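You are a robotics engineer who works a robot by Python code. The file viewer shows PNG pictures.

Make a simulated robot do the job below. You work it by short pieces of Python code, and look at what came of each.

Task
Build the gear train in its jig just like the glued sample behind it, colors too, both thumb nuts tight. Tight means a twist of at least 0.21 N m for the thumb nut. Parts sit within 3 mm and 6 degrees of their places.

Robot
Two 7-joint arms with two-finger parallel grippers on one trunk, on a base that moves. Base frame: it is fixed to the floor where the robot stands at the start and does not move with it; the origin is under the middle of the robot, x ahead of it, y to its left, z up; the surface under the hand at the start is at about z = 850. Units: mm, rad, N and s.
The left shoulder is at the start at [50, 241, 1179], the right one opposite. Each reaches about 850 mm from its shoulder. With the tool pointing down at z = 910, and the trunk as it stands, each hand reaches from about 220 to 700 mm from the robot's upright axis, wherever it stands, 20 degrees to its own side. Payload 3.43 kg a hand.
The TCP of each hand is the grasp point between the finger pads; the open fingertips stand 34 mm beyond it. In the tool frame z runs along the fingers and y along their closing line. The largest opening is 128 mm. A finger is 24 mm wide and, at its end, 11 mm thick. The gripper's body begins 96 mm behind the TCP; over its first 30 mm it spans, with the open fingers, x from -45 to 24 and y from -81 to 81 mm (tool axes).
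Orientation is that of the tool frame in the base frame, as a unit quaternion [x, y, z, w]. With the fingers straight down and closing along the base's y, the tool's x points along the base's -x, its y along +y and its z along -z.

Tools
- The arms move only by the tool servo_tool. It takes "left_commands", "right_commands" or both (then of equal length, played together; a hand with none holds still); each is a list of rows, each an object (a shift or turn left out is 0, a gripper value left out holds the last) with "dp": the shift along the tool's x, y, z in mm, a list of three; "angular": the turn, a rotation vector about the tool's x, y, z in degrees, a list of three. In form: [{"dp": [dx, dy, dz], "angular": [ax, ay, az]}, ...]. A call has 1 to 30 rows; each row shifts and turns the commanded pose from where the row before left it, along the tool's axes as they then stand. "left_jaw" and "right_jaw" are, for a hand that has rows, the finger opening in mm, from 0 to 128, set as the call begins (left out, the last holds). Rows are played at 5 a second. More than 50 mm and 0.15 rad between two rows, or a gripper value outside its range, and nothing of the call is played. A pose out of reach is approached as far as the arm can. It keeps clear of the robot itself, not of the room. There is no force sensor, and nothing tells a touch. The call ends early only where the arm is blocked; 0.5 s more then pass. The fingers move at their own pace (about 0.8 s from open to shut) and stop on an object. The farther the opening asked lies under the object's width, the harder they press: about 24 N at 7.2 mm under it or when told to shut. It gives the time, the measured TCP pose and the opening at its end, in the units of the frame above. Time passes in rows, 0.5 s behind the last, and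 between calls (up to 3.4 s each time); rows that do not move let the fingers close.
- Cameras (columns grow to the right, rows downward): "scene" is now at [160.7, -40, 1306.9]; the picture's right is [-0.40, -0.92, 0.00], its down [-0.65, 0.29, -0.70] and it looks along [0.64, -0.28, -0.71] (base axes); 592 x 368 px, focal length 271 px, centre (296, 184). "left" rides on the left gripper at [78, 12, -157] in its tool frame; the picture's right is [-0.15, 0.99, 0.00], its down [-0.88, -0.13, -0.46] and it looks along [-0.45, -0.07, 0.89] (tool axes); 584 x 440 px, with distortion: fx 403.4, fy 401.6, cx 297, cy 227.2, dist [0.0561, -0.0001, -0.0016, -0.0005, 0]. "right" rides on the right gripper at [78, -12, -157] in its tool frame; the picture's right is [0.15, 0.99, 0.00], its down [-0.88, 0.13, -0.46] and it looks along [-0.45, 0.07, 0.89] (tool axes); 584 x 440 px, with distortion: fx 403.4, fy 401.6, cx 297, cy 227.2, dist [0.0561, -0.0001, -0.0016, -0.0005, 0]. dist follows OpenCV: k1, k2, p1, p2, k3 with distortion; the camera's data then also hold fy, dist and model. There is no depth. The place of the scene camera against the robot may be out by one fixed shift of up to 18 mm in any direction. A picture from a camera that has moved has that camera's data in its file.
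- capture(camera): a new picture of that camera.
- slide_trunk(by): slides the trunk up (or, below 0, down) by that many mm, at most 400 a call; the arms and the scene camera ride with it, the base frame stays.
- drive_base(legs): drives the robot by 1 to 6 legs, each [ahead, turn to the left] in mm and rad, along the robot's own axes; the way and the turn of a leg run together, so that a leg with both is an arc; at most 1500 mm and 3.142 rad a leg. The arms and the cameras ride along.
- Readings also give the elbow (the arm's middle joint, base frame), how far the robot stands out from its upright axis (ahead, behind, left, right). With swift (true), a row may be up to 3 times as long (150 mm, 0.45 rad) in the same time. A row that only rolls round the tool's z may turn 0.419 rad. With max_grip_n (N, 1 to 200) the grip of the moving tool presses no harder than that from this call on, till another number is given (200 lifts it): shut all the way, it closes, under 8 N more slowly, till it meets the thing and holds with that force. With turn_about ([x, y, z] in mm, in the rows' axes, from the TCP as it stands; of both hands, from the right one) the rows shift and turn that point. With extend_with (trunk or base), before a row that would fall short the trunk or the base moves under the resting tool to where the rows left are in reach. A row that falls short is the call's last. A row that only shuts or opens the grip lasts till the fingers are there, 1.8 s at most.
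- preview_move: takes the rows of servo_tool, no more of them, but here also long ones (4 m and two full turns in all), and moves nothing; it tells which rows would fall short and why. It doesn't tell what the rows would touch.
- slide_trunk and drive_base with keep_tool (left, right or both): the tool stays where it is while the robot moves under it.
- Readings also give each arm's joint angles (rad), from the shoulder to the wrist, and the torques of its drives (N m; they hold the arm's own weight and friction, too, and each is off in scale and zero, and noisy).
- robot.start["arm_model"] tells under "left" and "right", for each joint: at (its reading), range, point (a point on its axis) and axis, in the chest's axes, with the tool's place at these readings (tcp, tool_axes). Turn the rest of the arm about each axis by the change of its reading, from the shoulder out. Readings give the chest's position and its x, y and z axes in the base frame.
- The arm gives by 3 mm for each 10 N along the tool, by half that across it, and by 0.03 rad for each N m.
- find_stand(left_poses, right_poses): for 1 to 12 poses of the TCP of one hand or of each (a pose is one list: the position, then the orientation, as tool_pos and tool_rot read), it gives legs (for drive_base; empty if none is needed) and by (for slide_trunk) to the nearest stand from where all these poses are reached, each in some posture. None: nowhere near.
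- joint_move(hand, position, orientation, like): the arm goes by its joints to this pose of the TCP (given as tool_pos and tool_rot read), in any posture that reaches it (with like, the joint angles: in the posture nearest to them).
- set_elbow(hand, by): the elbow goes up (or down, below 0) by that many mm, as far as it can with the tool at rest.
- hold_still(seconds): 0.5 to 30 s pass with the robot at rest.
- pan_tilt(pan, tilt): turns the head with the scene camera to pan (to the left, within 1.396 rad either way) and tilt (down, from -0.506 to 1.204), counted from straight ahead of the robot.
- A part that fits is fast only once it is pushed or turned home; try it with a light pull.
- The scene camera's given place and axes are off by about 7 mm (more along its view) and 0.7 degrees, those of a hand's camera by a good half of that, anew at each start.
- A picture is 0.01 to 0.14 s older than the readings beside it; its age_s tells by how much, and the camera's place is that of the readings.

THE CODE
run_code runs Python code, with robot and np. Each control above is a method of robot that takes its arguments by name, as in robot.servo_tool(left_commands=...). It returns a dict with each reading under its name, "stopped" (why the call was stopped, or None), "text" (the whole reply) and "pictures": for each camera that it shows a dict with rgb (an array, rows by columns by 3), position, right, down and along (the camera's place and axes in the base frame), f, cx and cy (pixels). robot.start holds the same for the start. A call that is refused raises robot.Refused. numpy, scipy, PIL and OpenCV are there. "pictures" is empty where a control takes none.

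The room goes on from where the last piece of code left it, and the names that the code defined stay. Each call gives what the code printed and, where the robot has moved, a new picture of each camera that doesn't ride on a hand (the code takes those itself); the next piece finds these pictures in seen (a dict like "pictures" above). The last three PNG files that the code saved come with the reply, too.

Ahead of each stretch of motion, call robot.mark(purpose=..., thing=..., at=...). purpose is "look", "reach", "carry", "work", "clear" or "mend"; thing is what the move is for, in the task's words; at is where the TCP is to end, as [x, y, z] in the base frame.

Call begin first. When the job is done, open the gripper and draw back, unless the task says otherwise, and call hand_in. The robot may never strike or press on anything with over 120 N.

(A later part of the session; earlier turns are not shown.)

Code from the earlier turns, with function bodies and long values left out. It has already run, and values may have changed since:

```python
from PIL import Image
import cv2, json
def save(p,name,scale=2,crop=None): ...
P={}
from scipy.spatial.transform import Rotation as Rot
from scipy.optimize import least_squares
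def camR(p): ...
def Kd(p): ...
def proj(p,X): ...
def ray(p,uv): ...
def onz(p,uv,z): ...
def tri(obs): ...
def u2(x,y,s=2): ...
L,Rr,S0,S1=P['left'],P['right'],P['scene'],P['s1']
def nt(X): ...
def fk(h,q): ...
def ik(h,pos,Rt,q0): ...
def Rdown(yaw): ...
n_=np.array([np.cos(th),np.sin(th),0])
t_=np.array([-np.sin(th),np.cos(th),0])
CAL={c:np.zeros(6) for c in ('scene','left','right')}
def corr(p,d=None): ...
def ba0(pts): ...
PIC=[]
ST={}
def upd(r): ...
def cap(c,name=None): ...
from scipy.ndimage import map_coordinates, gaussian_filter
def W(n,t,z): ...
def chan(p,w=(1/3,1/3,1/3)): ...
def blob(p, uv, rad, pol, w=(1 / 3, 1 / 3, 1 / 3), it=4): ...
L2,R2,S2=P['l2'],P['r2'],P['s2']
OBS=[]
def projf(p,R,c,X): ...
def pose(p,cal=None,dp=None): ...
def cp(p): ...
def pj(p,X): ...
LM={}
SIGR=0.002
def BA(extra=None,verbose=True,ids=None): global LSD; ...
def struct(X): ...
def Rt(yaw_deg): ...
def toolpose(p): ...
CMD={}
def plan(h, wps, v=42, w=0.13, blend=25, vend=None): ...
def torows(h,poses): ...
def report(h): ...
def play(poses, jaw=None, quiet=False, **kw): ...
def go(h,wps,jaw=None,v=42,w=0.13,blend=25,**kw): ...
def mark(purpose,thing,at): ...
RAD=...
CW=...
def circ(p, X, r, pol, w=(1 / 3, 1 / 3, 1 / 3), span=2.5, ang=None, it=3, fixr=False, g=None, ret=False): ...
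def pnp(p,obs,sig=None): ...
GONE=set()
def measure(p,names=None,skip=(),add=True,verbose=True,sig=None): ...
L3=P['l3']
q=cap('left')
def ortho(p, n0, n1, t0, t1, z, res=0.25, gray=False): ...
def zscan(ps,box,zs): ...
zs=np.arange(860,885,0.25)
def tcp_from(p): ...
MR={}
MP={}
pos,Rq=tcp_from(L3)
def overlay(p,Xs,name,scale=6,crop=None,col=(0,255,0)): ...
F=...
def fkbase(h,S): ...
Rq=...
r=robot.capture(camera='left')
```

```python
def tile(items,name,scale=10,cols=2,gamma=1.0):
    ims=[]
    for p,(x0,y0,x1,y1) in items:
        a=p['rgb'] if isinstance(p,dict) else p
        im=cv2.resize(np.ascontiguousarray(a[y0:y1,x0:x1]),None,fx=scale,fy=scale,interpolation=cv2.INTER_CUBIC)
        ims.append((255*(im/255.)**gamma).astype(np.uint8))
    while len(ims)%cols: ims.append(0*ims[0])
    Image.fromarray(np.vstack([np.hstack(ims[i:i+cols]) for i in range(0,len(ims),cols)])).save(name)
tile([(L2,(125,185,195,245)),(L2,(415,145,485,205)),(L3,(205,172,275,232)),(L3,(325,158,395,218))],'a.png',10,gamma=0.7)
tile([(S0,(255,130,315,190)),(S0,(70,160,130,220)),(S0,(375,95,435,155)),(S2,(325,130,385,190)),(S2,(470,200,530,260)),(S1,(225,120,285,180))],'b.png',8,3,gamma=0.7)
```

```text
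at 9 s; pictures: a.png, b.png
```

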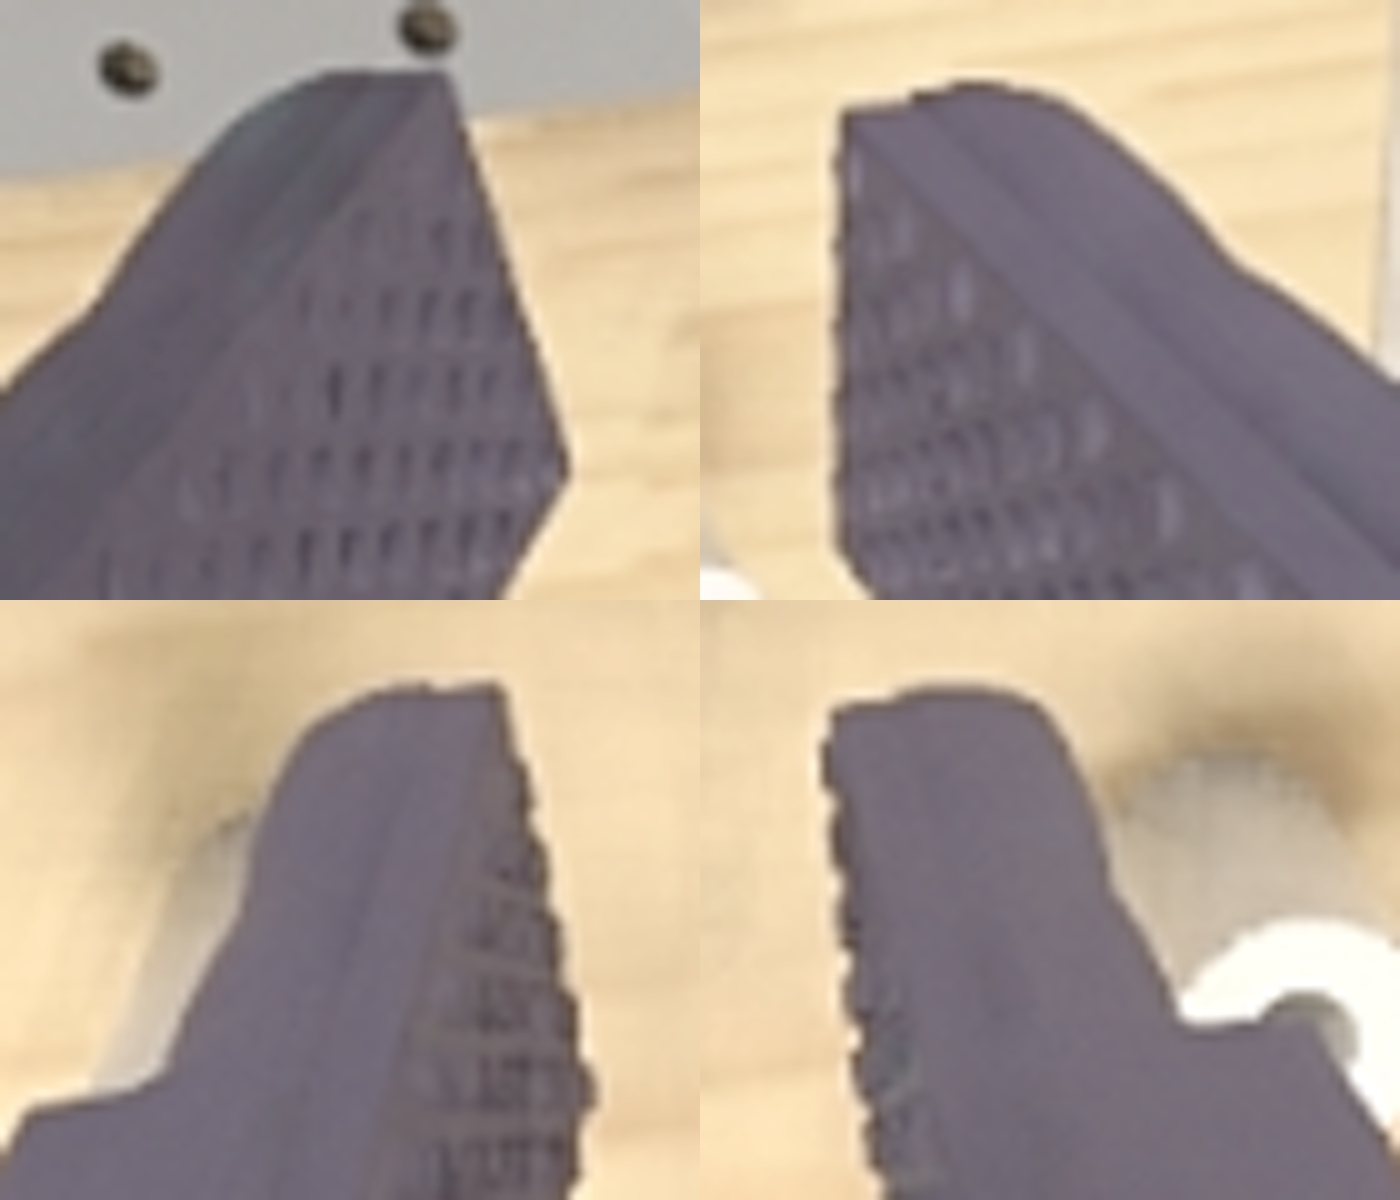

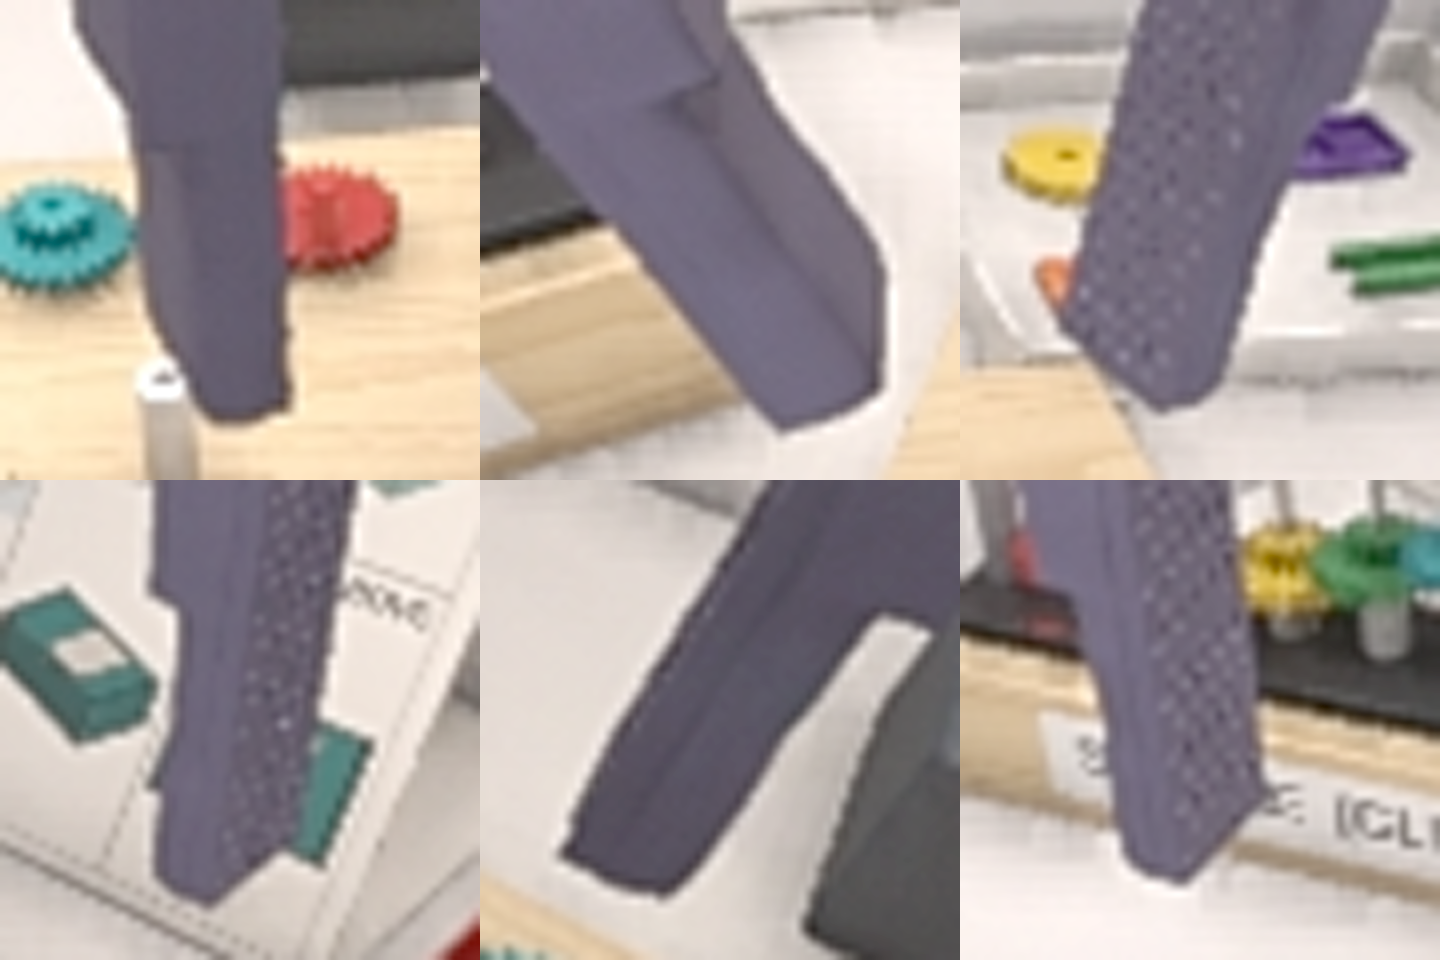

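```python
def cam_in_tool(h,cal=None):
    d=CAL[h] if cal is None else cal; R=MR[h]; return Rot.from_rotvec(d[3:]).as_matrix()@R, MP[h]+R.T@d[:3]
padobs={'left':[(128,-1,1,(169.2,191.7)),(128,-1,-1,(181.5,232.0)),(128,1,1,(428.7,155.5)),(128,1,-1,(428.3,199.5)),(39.8,-1,1,(254.6,179.8)),(39.8,-1,-1,(264,221.5)),(39.8,1,1,(337.7,168.5))]}
def padfit(h,p):
    R,c=cam_in_tool(h)
    def f(x):
        X=np.array([[x[0]+sx*x[3],x[1]+sy*(w/2+x[4]),x[2]] for w,sy,sx,uv in padobs[h]])
        return (projf(p,R,c,X)-np.array([o[3] for o in padobs[h]])).ravel()
    s=least_squares(f,[0,0,34,12,0]); print(s.x,s.fun); return s.x
padfit('left',L3); print(cam_in_tool('left'))
tile([(R2,(125,135,195,205)),(R2,(405,175,475,245))],'a.png',10,gamma=0.7)
```

```text
[-5.488  0.546 33.154 11.708  0.874] [-0.153  0.515  0.671  0.463 -0.126 -0.641  0.298 -0.538  0.107  0.42  -0.417 -0.002 -0.362 -0.164]
(array([[-0.151,  0.988,  0.004],
       [-0.88 , -0.133, -0.456],
       [-0.451, -0.073,  0.89 ]]), array([  73.408,   12.256, -157.6  ]))
at 9 s; pictures: a.png
```

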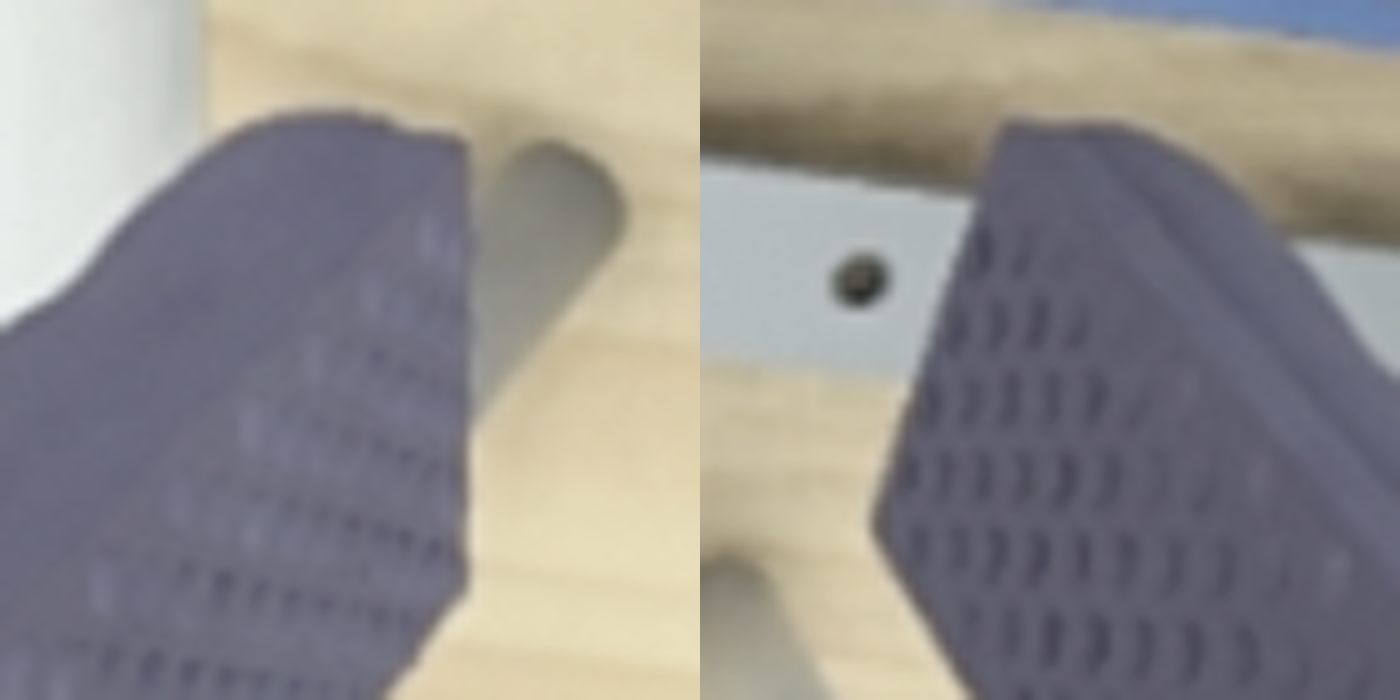

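```python
padobs['right']=[(128.2,-1,1,(171.3,148.0)),(128.2,-1,-1,(171.5,193.5)),(128.2,1,1,(434.8,186.5)),(128.2,1,-1,(421.5,227))]
def padres(x):
    out=[]
    for h,i,p in(('left',6,L),('right',12,Rr)):
        R,c=cam_in_tool(h,x[i:i+6])
        X=np.array([[sx*11.7,sy*(w/2+0.87),33.5] for w,sy,sx,uv in padobs[h]])
        out.append(((projf(p,R,c,X)-np.array([o[3] for o in padobs[h]]))/0.7).ravel())
    return np.concatenate(out)
SIGP=1.0; SIGR=0.0025
def BA(extra=None,verbose=True,ids=None,iters=4,last=6):
    obs=[o for o in OBS if ids is None or o[0] in ids]
    pids=sorted({o[0] for o in obs}); names=sorted({o[1] for o in obs})
    for k in names:
        if k not in LM:
            oo=[(cp(PIC[o[0]]),o[2]) for o in obs if o[1]==k]
            LM[k]=tri(oo)[0] if len(oo)>1 else onz(oo[0][0],oo[0][1],900)
    ni={k:i for i,k in enumerate(names)}; ci={'scene':0,'left':1,'right':2}
    grp={pid:[o for o in obs if o[0]==pid] for pid in pids}
    gi={pid:(np.array([ni[o[1]] for o in g]),np.array([o[2] for o in g]),np.array([o[3] for o in g])[:,None]) for pid,g in grp.items()}
    o1=18; o2=18+6*len(pids)
    x0=np.r_[CAL['scene'],CAL['left'],CAL['right'],np.concatenate([PIC[i].get('d',np.zeros(6)) for i in pids]),np.concatenate([LM[k] for k in names])]
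    X0=x0[o2:].copy()
    pri=np.r_[[12,12,14,.009,.009,.009],[3.5,3.5,4,.005,.005,.005]*2]
    sp=np.concatenate([PIC[i].get('sig',np.r_[[SIGP]*3,[SIGR]*3]) for i in pids])
    def rimg(x,j,pid):
        p=PIC[pid]; c=ci[p['cam']]; R,cc=pose(p,x[6*c:6*c+6],x[o1+6*j:o1+6*j+6]); idx,uv,sg=gi[pid]
        return ((projf(p,R,cc,x[o2:].reshape(-1,3)[idx])-uv)/sg)
    def rest(x):
        X=x[o2:].reshape(-1,3); r=[(x[o2:]-X0)/100]
        if extra: r.append(np.array(extra({k:X[i] for k,i in ni.items()})))
        return np.concatenate(r)
    x=x0.copy(); eps=np.r_[np.tile([1e-3]*3+[1e-6]*3,3+len(pids)),np.full(3*len(names),1e-3)]
    for it in range(iters):
        H=np.zeros((len(x),len(x))); b=np.zeros(len(x))
        def acc(J,r,cols):
            H[np.ix_(cols,cols)]+=J.T@J; b[cols]+=J.T@r
        for j,pid in enumerate(pids):
            r0=rimg(x,j,pid); w=1/np.sqrt(1+(np.linalg.norm(r0,axis=1)/2.5)**2); c=ci[PIC[pid]['cam']]
            cols=list(range(6*c,6*c+6))+list(range(o1+6*j,o1+6*j+6))+list(range(o2,len(x))); J=np.zeros((r0.size,len(cols)))
            for m,q in enumerate(cols[:12]):
                y=x.copy();y[q]+=eps[q]; J[:,m]=((rimg(y,j,pid)-r0)*w[:,None]).ravel()/eps[q]
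            for a in range(3):
                y=x.copy();y[o2+a::3]+=1e-3; dd=(rimg(y,j,pid)-r0)*w[:,None]/1e-3
                for m,i in enumerate(gi[pid][0]): J[2*m:2*m+2,12+3*i+a]=dd[m]
            acc(J,(r0*w[:,None]).ravel(),cols)
        for fn,cols in((rest,list(range(o2,len(x)))),(padres,list(range(6,18)))):
            r0=fn(x);J=np.zeros((len(r0),len(cols)))
            for m,q in enumerate(cols):
                y=x.copy();y[q]+=eps[q];J[:,m]=(fn(y)-r0)/eps[q]
            acc(J,r0,cols)
        s_=np.r_[pri,sp]; H[np.arange(o2),np.arange(o2)]+=1/s_**2; b[:o2]+=x[:o2]/s_**2
        x=x-np.linalg.solve(H,b)
    sd=np.sqrt(np.diag(np.linalg.inv(H)))
    for c,i in ci.items():
        CAL[c]=x[6*i:6*i+6].copy()
        if verbose: print(c,CAL[c][:3],np.degrees(CAL[c][3:]),'sd',sd[6*i:6*i+3],np.degrees(sd[6*i+3:6*i+6]))
    for j,pid in enumerate(pids):
        PIC[pid]['d']=x[o1+6*j:o1+6*j+6].copy(); r0=rimg(x,j,pid)*gi[pid][2]
        if verbose and j>=len(pids)-last: print('pic',pid,PIC[pid]['cam'],len(r0),'rms %.2f'%np.sqrt((r0**2).mean()),nt(PIC[pid]['d'][:3]),1000*nt(PIC[pid]['d'][3:]),[(o[1],np.round(e,1).tolist()) for o,e in zip(grp[pid],r0) if np.linalg.norm(e)>3*o[3]])
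    global LSD; LSD={}
    for k,i in ni.items(): LM[k]=x[o2+3*i:o2+3*i+3].copy(); LSD[k]=sd[o2+3*i:o2+3*i+3]
for i in range(1,8): RAD['H%d'%i]=3.5
RAD['H0']=RAD['H8']=4.35
for k in('nut1','nut2','pil1','pil2'): RAD[k]=4.2
measure(L3,skip=['purple','red'])
OBS[:]=[o for o in OBS if not(o[0]==L3['id'] and o[1] in('purple',))]
np.set_printoptions(precision=2)
BA(struct,last=10); print(padres(np.r_[CAL['scene'],CAL['left'],CAL['right']]))
for k in LM: print(k,nt(LM[k]),LSD[k])
print(cam_in_tool('left')[1],cam_in_tool('right')[1],nt(tcp_from(L3)[0]))
print(zscan([Rr,R2],(385,420,-280,-160),zs),zscan([L,L2],(420,490,210,320),zs))
```

```text
pic 7 d [ 0.019 -0.084  0.686] [-1.643  0.84  -1.678] H0(r4.39 0.4,0.4) H1(r3.63 -0.2,0.0) H2(r3.57 -0.2,-0.1) H3(r3.60 -0.2,0.0) H4(r3.56 -0.4,-0.2) a(r3.29 0.2,-0.0) b(r3.24 0.3,0.0) d(r3.30 -0.1,-0.1) e(r3.31 -0.1,0.2) f(r3.23 0.8,-0.2) green(r3.24 0.1,-0.0)
scene [ -4.13   0.62 -20.19] [-0.52  0.32 -0.63] sd [1.31 1.53 1.08] [0.17 0.15 0.14]
left [-0.43 -0.46 -0.62] [0.   0.28 0.14] sd [0.48 0.56 0.49] [0.15 0.12 0.1 ]
right [-1.55  1.87  2.38] [0.1  0.21 0.11] sd [0.58 0.58 0.5 ] [0.15 0.14 0.1 ]
pic 0 scene 20 rms 0.24 [-0.69  0.86 -0.42] [1.82 2.05 0.52] []
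pic 1 left 27 rms 0.08 [ 0.6   0.24 -0.61] [-0.86 -1.12  0.32] []
pic 2 right 24 rms 0.08 [-0.12  0.19 -0.1 ] [-1.41 -0.05  1.11] []
pic 3 scene 26 rms 0.27 [-0.32 -1.97  0.63] [-3.85 -0.78 -1.24] []
pic 4 left 15 rms 0.13 [0.7  0.02 0.14] [0.48 0.77 0.73] []
pic 5 right 25 rms 0.08 [ 0.25  0.23 -0.79] [ 0.56 -0.14 -0.8 ] []
pic 6 scene 14 rms 0.31 [-0.6   0.7  -0.12] [1.23 1.37 0.87] []
pic 7 left 13 rms 0.17 [ 0.2  -0.27  1.25] [-1.48  0.33 -1.36] []
[-0.19 -0.13  0.71 -0.13 -0.01 -0.18  0.34 -0.07  0.26  0.26 -0.75 -0.31 -0.37 -0.06 -0.02  0.35 -0.44 -0.4   0.46 -0.41 -0.16  0.6 ]
H0 [531.33 169.83 892.63] [0.91 0.6  1.28]
H1 [531.3  134.03 892.57] [0.88 0.59 1.28]
H2 [531.26  86.37 892.57] [0.85 0.6  1.27]
H3 [531.32  50.67 892.59] [0.84 0.62 1.28]
H4 [531.24  14.82 892.57] [0.84 0.66 1.27]
H5 [531.14 -21.09 892.59] [0.86 0.7  1.28]
H6 [531.34 -56.85 892.59] [0.84 0.75 1.28]
H7 [531.22 -92.72 892.59] [0.85 0.82 1.28]
H8 [ 531.19 -128.54  892.59] [0.86 0.9  1.28]
P1 [456.62 134.36 971.48] [0.7  0.55 0.99]
P2 [456.85  86.76 971.49] [0.66 0.54 0.99]
P3 [456.79  51.19 971.49] [0.65 0.54 0.99]
P4 [456.67  15.42 971.48] [0.64 0.56 0.99]
P5 [456.68 -20.45 971.48] [0.64 0.59 0.99]
P6 [456.7  -56.23 971.48] [0.66 0.64 0.99]
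P7 [456.7  -92.05 971.48] [0.69 0.71 0.99]
SL [456.95 170.16 984.14] [0.77 0.57 1.28]
SR [ 456.69 -127.87  984.13] [0.74 0.77 1.28]
a [561.74 164.77 883.86] [0.99 0.62 1.41]
b [586.2  160.78 883.87] [1.06 0.64 1.42]
blue [ 686.08 -118.99  894.69] [1.29 1.12 1.51]
c [586.27 208.69 901.51] [1.13 0.67 1.45]
d [586.45 256.59 919.15] [1.19 0.72 1.48]
e [513.   270.38 892.57] [0.98 0.74 1.39]
f [585.93  17.67 911.24] [0.9  0.69 1.26]
g [586.07 113.21 928.71] [0.99 0.63 1.32]
green [686.34 299.27 894.69] [1.61 0.88 1.51]
nut1 [ 441.46 -213.26  885.03] [0.87 1.11 2.02]
nut2 [ 441.48 -268.38  885.03] [0.9  1.33 2.02]
orange [685.99 215.53 894.69] [1.47 0.8  1.51]
pil1 [ 520.83 -212.88  953.19] [1.21 1.3  2.72]
pil2 [ 520.43 -267.47  953.19] [1.33 2.   2.73]
purple [685.82 131.89 894.69] [1.37 0.8  1.51]
red [685.59 -35.34 890.16] [1.29 1.39 1.9 ]
teal [685.99  48.77 894.69] [1.26 0.81 1.5 ]
yellow [ 686.28 -202.8   894.7 ] [1.33 1.38 1.51]
[  78.74   11.67 -157.34] [  75.05  -13.12 -155.73] [563.16 160.71 964.32]
(np.float64(871.25), np.float64(0.9380374431083855)) (np.float64(871.0), np.float64(0.9865459885630516))
at 9 s; pictures: none, as the robot has not moved
```

```python
ZB=871.1
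OFF={}
def locate(h,name=None,skip=(),names=None,add=True):
    p=cap(h,name); last=LAST.get(h)
    if last is not None and 'd' in last: p['d']=0.5*last['d']
    obs=measure(p,names=names,skip=skip,add=add,sig=np.r_[[1.2]*3,[.003]*3]); LAST[h]=p
    pos,R=tcp_from(p); p['cmd']=(CMD[h][0].copy(),CMD[h][1].copy()); p['w']=ST[h+'_width']
    OFF[h]=(pos-CMD[h][0],R@CMD[h][1].T)
    print('  true tcp',nt(pos),'true-cmd',nt(OFF[h][0]),1000*nt(Rot.from_matrix(OFF[h][1]).as_rotvec()),'n obs',len(obs))
    return p
LAST={'left':L3,'right':P['r3']}
pos,R=tcp_from(L3); OFF['left']=(pos-CMD['left'][0],R@CMD['left'][1].T); L3['cmd']=(CMD['left'][0].copy(),CMD['left'][1].copy())
tgt=LM['a'].copy(); tgt[2]=ZB+4+34; c=tgt-OFF['left'][0]
mark('reach','short spacer for the red gear',tgt)
mid=c.copy(); mid[2]+=25
go('left',[(mid,Rt(0)),(c,Rt(0))],jaw=30,v=25)
p=locate('left','l4',skip=['red','purple']); print(nt(tgt)); save(p,'left.png',2)
```

```text
left t 9.7 tcp [563.26 167.98 909.7 ] -cmd [-0.89 -0.3  -0.08] rot err mrad [ 2.29 -1.66  0.96] w 29.7 elbow [ 423.96  431.01 1182.1 ] q [1.609, 0.611, -1.716, 1.758, 1.578, -1.449, 1.15] tq [11.11, 1.51, 8.05, 0.42, -0.09, 0.04, 0.0] chest z 1176.7 out [502.0, 280.0, 466.0, 499.0]
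pic 10 d [ 0.26 -1.4   1.05] [-1.27  0.55 -0.05] H0(r4.40 0.1,0.2) H1(r3.58 -0.1,0.0) H2(r3.60 -0.1,-0.1) H3(r3.58 0.1,-0.0) a(r3.31 0.1,-0.1) b(r3.30 0.0,0.1) d(r3.30 -0.0,-0.1) e(r3.30 0.0,0.0)
  true tcp [563.04 166.15 911.38] true-cmd [-1.11 -2.13  1.61] [3.14 0.71 4.05] n obs 8
[561.74 164.77 909.1 ]
at 10 s; pictures: scene, left.png
```

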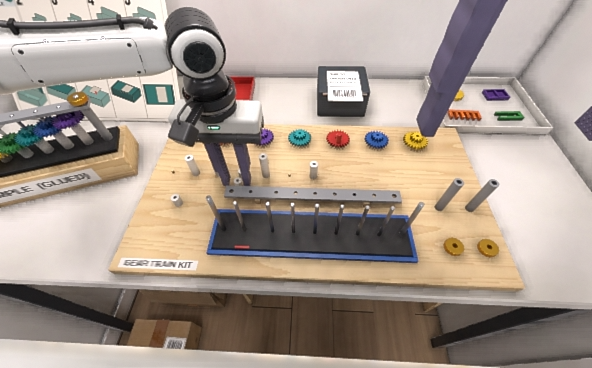

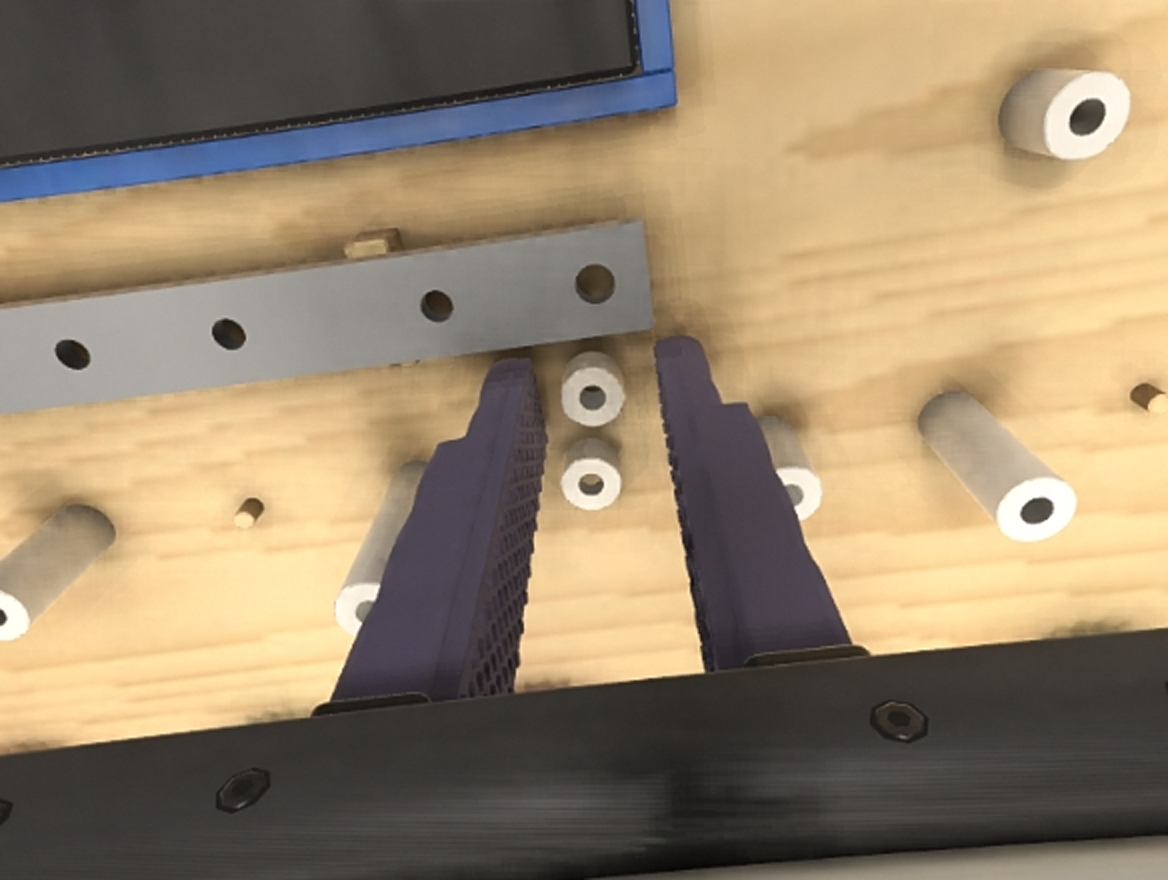

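```python
c=tgt-OFF['left'][0]
go('left',[(c,Rt(0))])
p=locate('left','l5',skip=['red','purple'])
def grip(h,jaw=0,n=None,rows=1):
    kw={} if n is None else {'max_grip_n':n}
    return play({h:[tuple(CMD[h])]*rows},{h:jaw},**kw)
grip('left',0,15)
GONE.add('a')
p=locate('left','l6',skip=['red','purple']); save(p,'left.png',6,(200,120,400,280))
X,r_,rms,pk,fr=circ(p,LM['a'],3.25,-1); print(nt(X),nt(LM['a']),r_,rms)
```

```text
left t 10.3 tcp [561.57 166.69 908.4 ] -cmd [-1.28 -0.21  0.91] rot err mrad [ 2.29 -1.66  2.93] w 29.7 elbow [ 424.63  431.22 1181.1 ] q [1.604, 0.609, -1.717, 1.761, 1.573, -1.443, 1.157] tq [10.57, 0.65, 7.58, 0.66, -0.1, -0.01, 0.03] chest z 1176.7 out [500.0, 280.0, 465.0, 499.0]
pic 11 d [-0.82 -1.22  0.24] [-2.5   1.92 -0.38] H0(r4.38 0.1,0.2) H1(r3.61 -0.1,0.0) H2(r3.58 -0.2,-0.1) H3(r3.58 0.0,0.0) a(r3.31 0.1,-0.1) b(r3.30 0.1,0.1) d(r3.30 -0.1,-0.1) e(r3.31 0.0,0.0)
  true tcp [561.93 164.71 908.98] true-cmd [-0.92 -2.19  1.49] [2.28 0.68 4.93] n obs 8
left t 11.7 tcp [561.48 166.66 908.2 ] -cmd [-1.37 -0.24  0.71] rot err mrad [ 2.29 -1.66  2.93] w 15.1 elbow [ 424.63  431.22 1181.1 ] q [1.604, 0.607, -1.717, 1.761, 1.571, -1.443, 1.157] tq [11.03, 1.26, 7.89, 0.39, -0.04, -0.06, -0.02] chest z 1176.7 out [500.0, 280.0, 465.0, 499.0]
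pic 12 d [-0.82 -1.28  0.17] [-2.42  1.78 -0.48] H0(r4.38 0.1,0.2) H1(r3.61 -0.1,0.1) H2(r3.60 -0.2,-0.0) H3(r3.57 -0.0,0.0) b(r3.29 0.1,0.1) c(r3.28 0.2,-0.1) d(r3.30 -0.1,-0.0) e(r3.31 0.0,0.0) g(r3.29 0.1,-0.4)
  true tcp [561.82 164.64 908.8 ] true-cmd [-1.03 -2.26  1.3 ] [2.57 0.6  4.64] n obs 9
[561.77 164.72 883.86] [561.74 164.77 883.86] 3.3225198315507627 0.08997987609665228
at 12 s; pictures: scene, left.png
```

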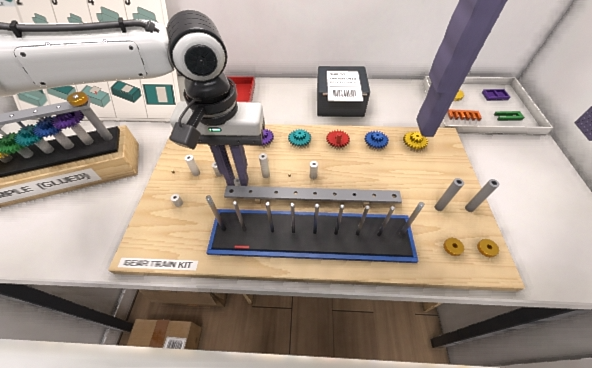

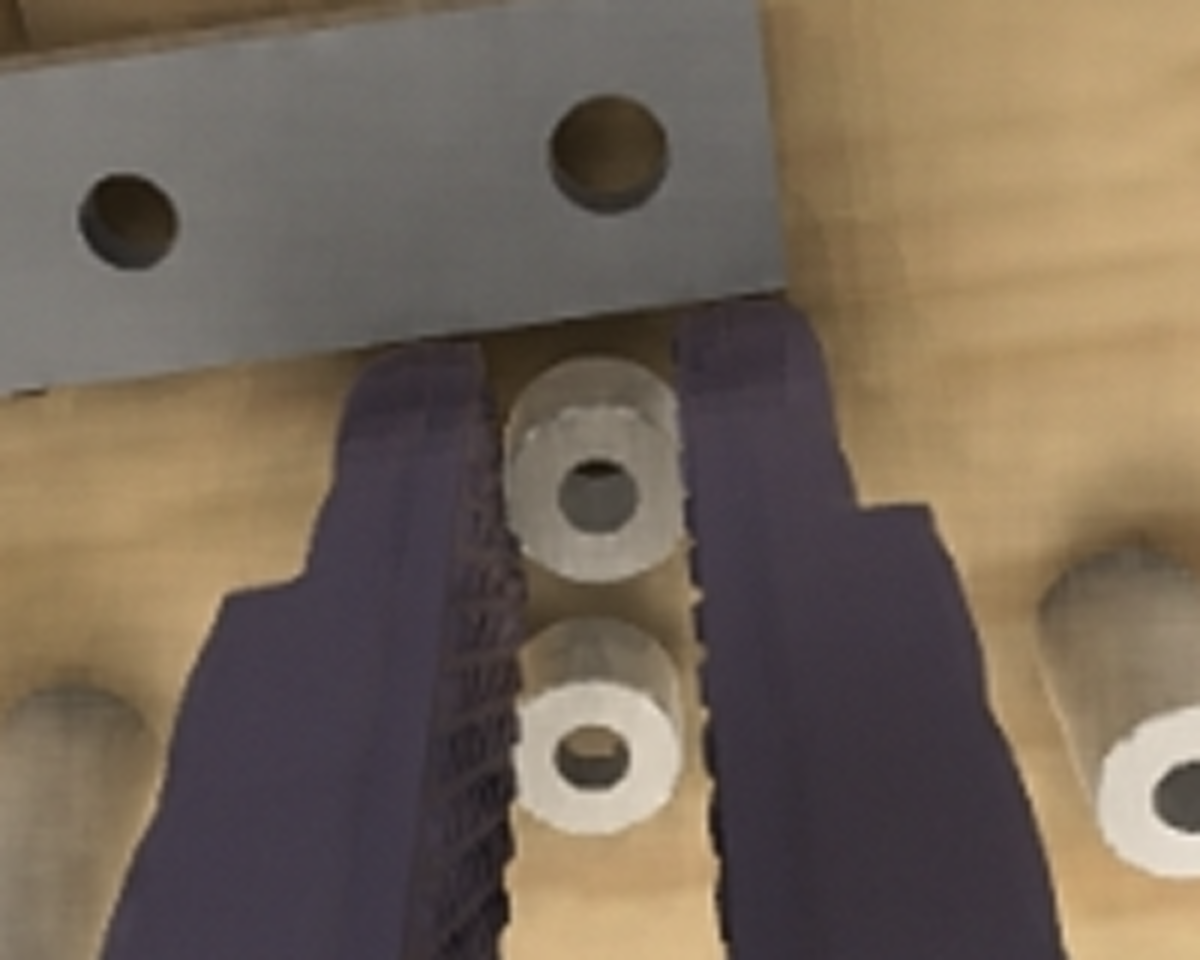

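```python
HELD={}
def take(h,p,k,height,r=None,X=None):
    if X is None: X=circ(p,LM[k],RAD[k] if r is None else r,-1,CW.get(k,(1/3,1/3,1/3)))[0]
    pos,R=tcp_from(p); HELD[h]=dict(k=k,top=R.T@(X-pos),ax=R.T@np.array([0,0,-1.]),H=height)
    print('  held',k,HELD[h]['top'],'moved',nt(X-LM[k]))
def heldnow(h,p,upd_=True):
    H_=HELD[h]; k=H_['k']; pos,R=tcp_from(p); X0=pos+R@H_['top']
    X,r_,rms,pk,fr=circ(p,X0,RAD[k],-1,CW.get(k,(1/3,1/3,1/3)))
    print('  held shift in tool',R.T@(X-X0),'r %.2f rms %.2f pk %.0f fr %.2f'%(r_,rms,pk,fr))
    if upd_ and fr>0.7: H_['top']=R.T@(X-pos)
    top=pos+R@H_['top']; return top,top+R@H_['ax']*H_['H']
def cmd_for(h,bottom,yaw):
    # commanded TCP that puts the held part's bottom centre there
    H_=HELD[h]; R=Rt(yaw); return bottom-R@(H_['top']+H_['ax']*H_['H'])-OFF[h][0]
take('left',P['l6'],'a',LM['a'][2]-ZB)
c0=CMD['left'][0]; c=cmd_for('left',LM['P1']+[0,0,20],-90)
mark('carry','short spacer to pin 1',c)
w1=c0+[0,0,25]; w2=c0+0.15*(c-c0); w2[2]=c[2]-5
go('left',[(w1,Rt(0)),(w2,Rt(-40)),(c,Rt(-90))],v=35)
p=locate('left','l7'); save(p,'left.png',2)
top,bot=heldnow('left',p); print(nt(bot-LM['P1']))
overlay(p,[LM[k] for k in LM if k[0] in 'PS']+[top,bot],'a.png',7,(210,80,390,260))
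```

```text
held a [ 0.03  0.02 24.94] moved [ 0.03 -0.05  0.  ]
left t 15.1 tcp [ 457.59  136.9  1029.  ] -cmd [-0.07  0.31  1.12] rot err mrad [ 2.79  0.44 -4.05] w 15.0 elbow [ 417.57  430.3  1234.2 ] q [1.777, 0.614, -1.487, 2.093, 1.817, -1.665, -0.075] tq [8.8, 0.63, 7.12, -0.86, -0.04, -0.04, 0.0] chest z 1177.6 out [415.0, 280.0, 463.0, 499.0]
pic 13 d [ 0.97 -1.56  1.48] [-1.34  1.98  1.26] H0(r4.36 0.1,-0.0) H1(r3.53 -0.0,0.1) H2(r3.54 -0.1,0.1) H3(r3.52 0.1,-0.1) H4(r3.51 0.0,-0.1) H5(r3.49 -0.0,0.1) P4(r2.13 1.0,1.3) b(r3.22 0.2,-0.1) f(r3.18 -0.1,0.0) g(r3.23 -0.3,-0.2)
  true tcp [ 457.42  134.05 1029.84] true-cmd [-0.25 -2.54  1.96] [ 2.93  1.11 -1.79] n obs 10
  held shift in tool [ 0.04 -0.14  0.  ] r 3.35 rms 0.77 pk 11 fr 0.60
[ 0.74 -0.17 20.66]
at 15 s; pictures: scene, left.png, a.png
```

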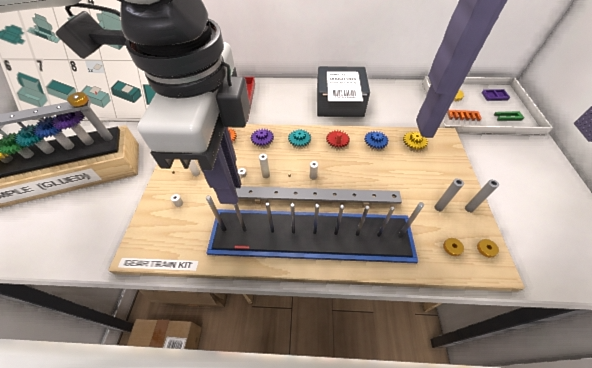

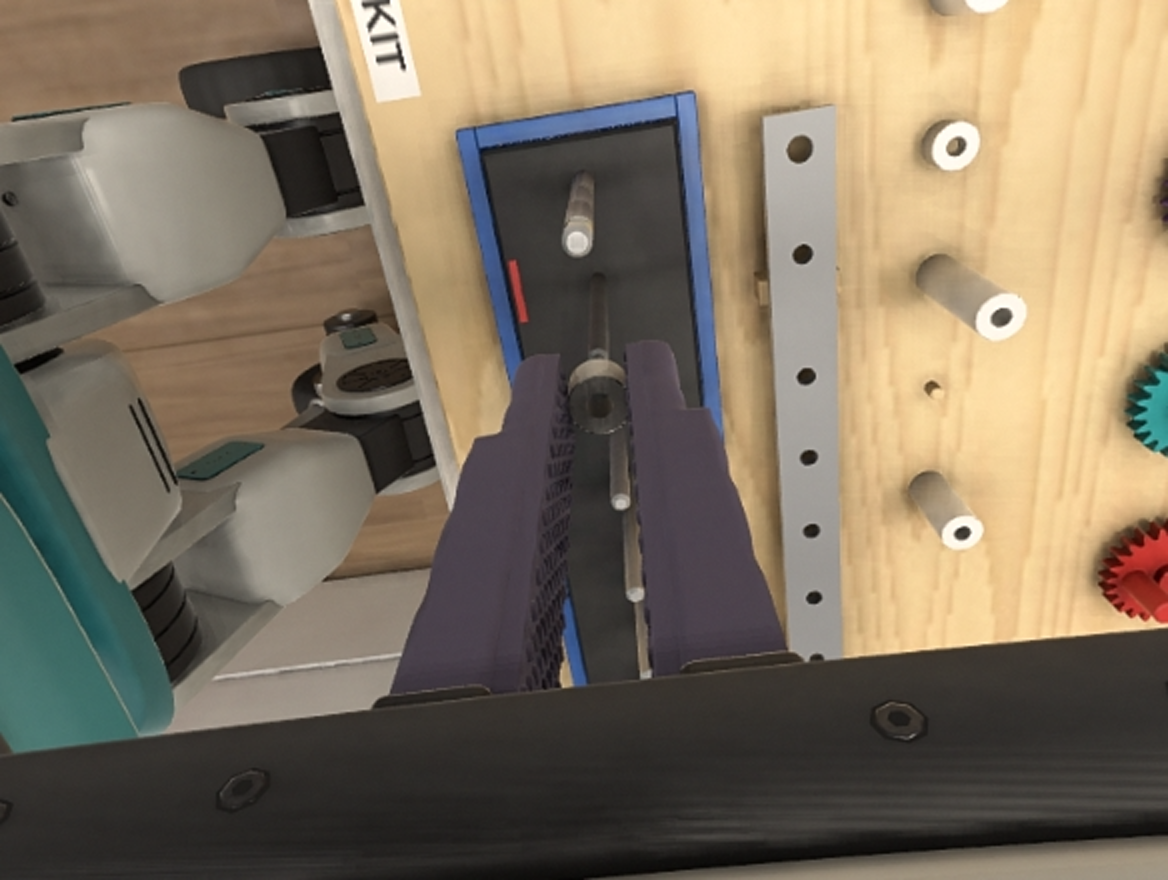

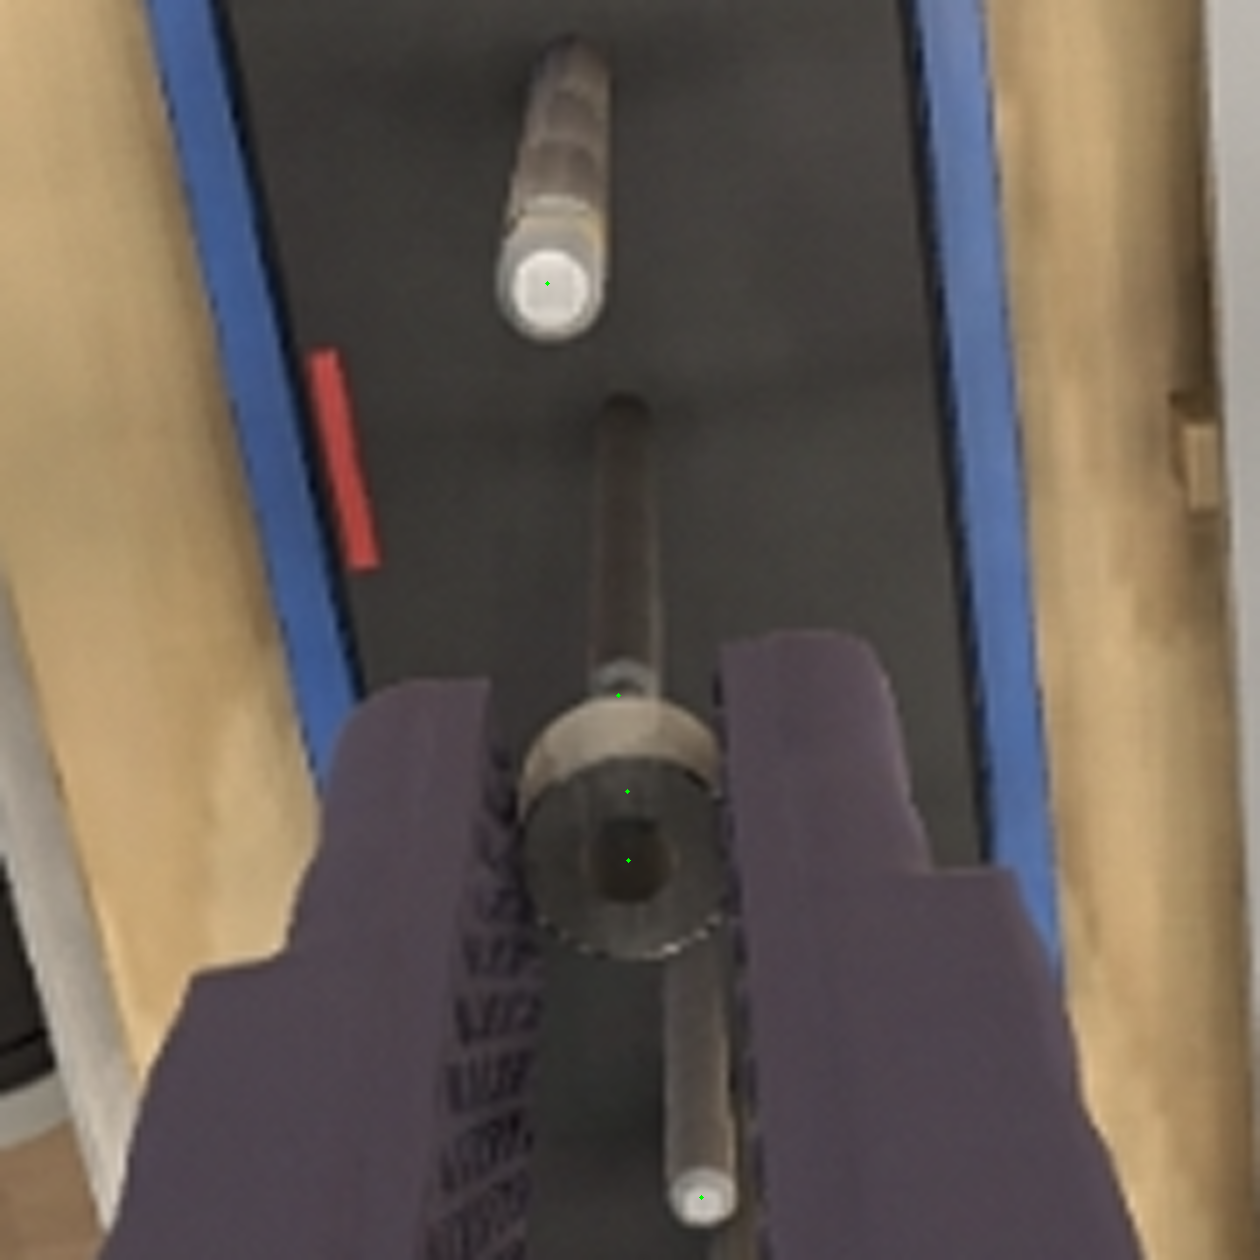

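```python
L7=P['l7']
for k in('SL','P2','P3'):
    for r0 in (2.1,2.7,3.0,3.9):
        X,r_,rms,pk,fr=circ(L7,LM[k],r0,1,span=1.0); print(k,r0,nt(X-LM[k]),'r %.2f rms %.2f pk %.0f fr %.2f'%(r_,rms,pk,fr))
    print(blob(L7,pj(L7,LM[k])[0],4.5 if k!='SL' else 6,1),pj(L7,LM[k])[0])
tile([(L7,(270,100,310,140)),(L7,(280,160,320,200)),(L7,(290,230,330,270)),(L7,(297,277,337,317))],'a.png',16,gamma=0.7)
```

```text
SL 2.1 [ 0.12 -0.46  0.  ] r 2.70 rms 0.23 pk 56 fr 0.92
SL 2.7 [ 0.11 -0.45  0.  ] r 2.69 rms 0.26 pk 56 fr 0.88
SL 3.0 [ 0.11 -0.45  0.  ] r 2.70 rms 0.26 pk 56 fr 0.88
SL 3.9 [0.35 0.29 0.  ] r 3.99 rms 0.50 pk 52 fr 0.65
(array([288.36, 120.59]), np.float64(5.675102972760158), np.float64(84.30923276698707)) [287.75 120.03]
P2 2.1 [0.23 0.09 0.  ] r 2.90 rms 0.17 pk 59 fr 0.98
P2 2.7 [0.23 0.09 0.  ] r 2.90 rms 0.17 pk 59 fr 0.98
P2 3.0 [0.23 0.09 0.  ] r 2.90 rms 0.17 pk 59 fr 0.98
P2 3.9 [0.23 0.09 0.  ] r 2.90 rms 0.17 pk 59 fr 0.98
(array([310.34, 250.4 ]), np.float64(4.081265389591604), np.float64(122.06851358859853)) [309.7  250.51]
P3 2.1 [ 0.18 -0.06  0.  ] r 2.98 rms 0.31 pk 65 fr 0.90
P3 2.7 [ 0.18 -0.06  0.  ] r 2.98 rms 0.31 pk 65 fr 0.90
P3 3.0 [ 0.18 -0.06  0.  ] r 2.98 rms 0.31 pk 65 fr 0.90
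P3 3.9 [ 0.18 -0.06  0.  ] r 2.98 rms 0.31 pk 65 fr 0.90
(array([317.46, 296.49]), np.float64(4.081893168801526), np.float64(98.26328808456634)) [316.94 296.64]
at 15 s; pictures: a.png
```

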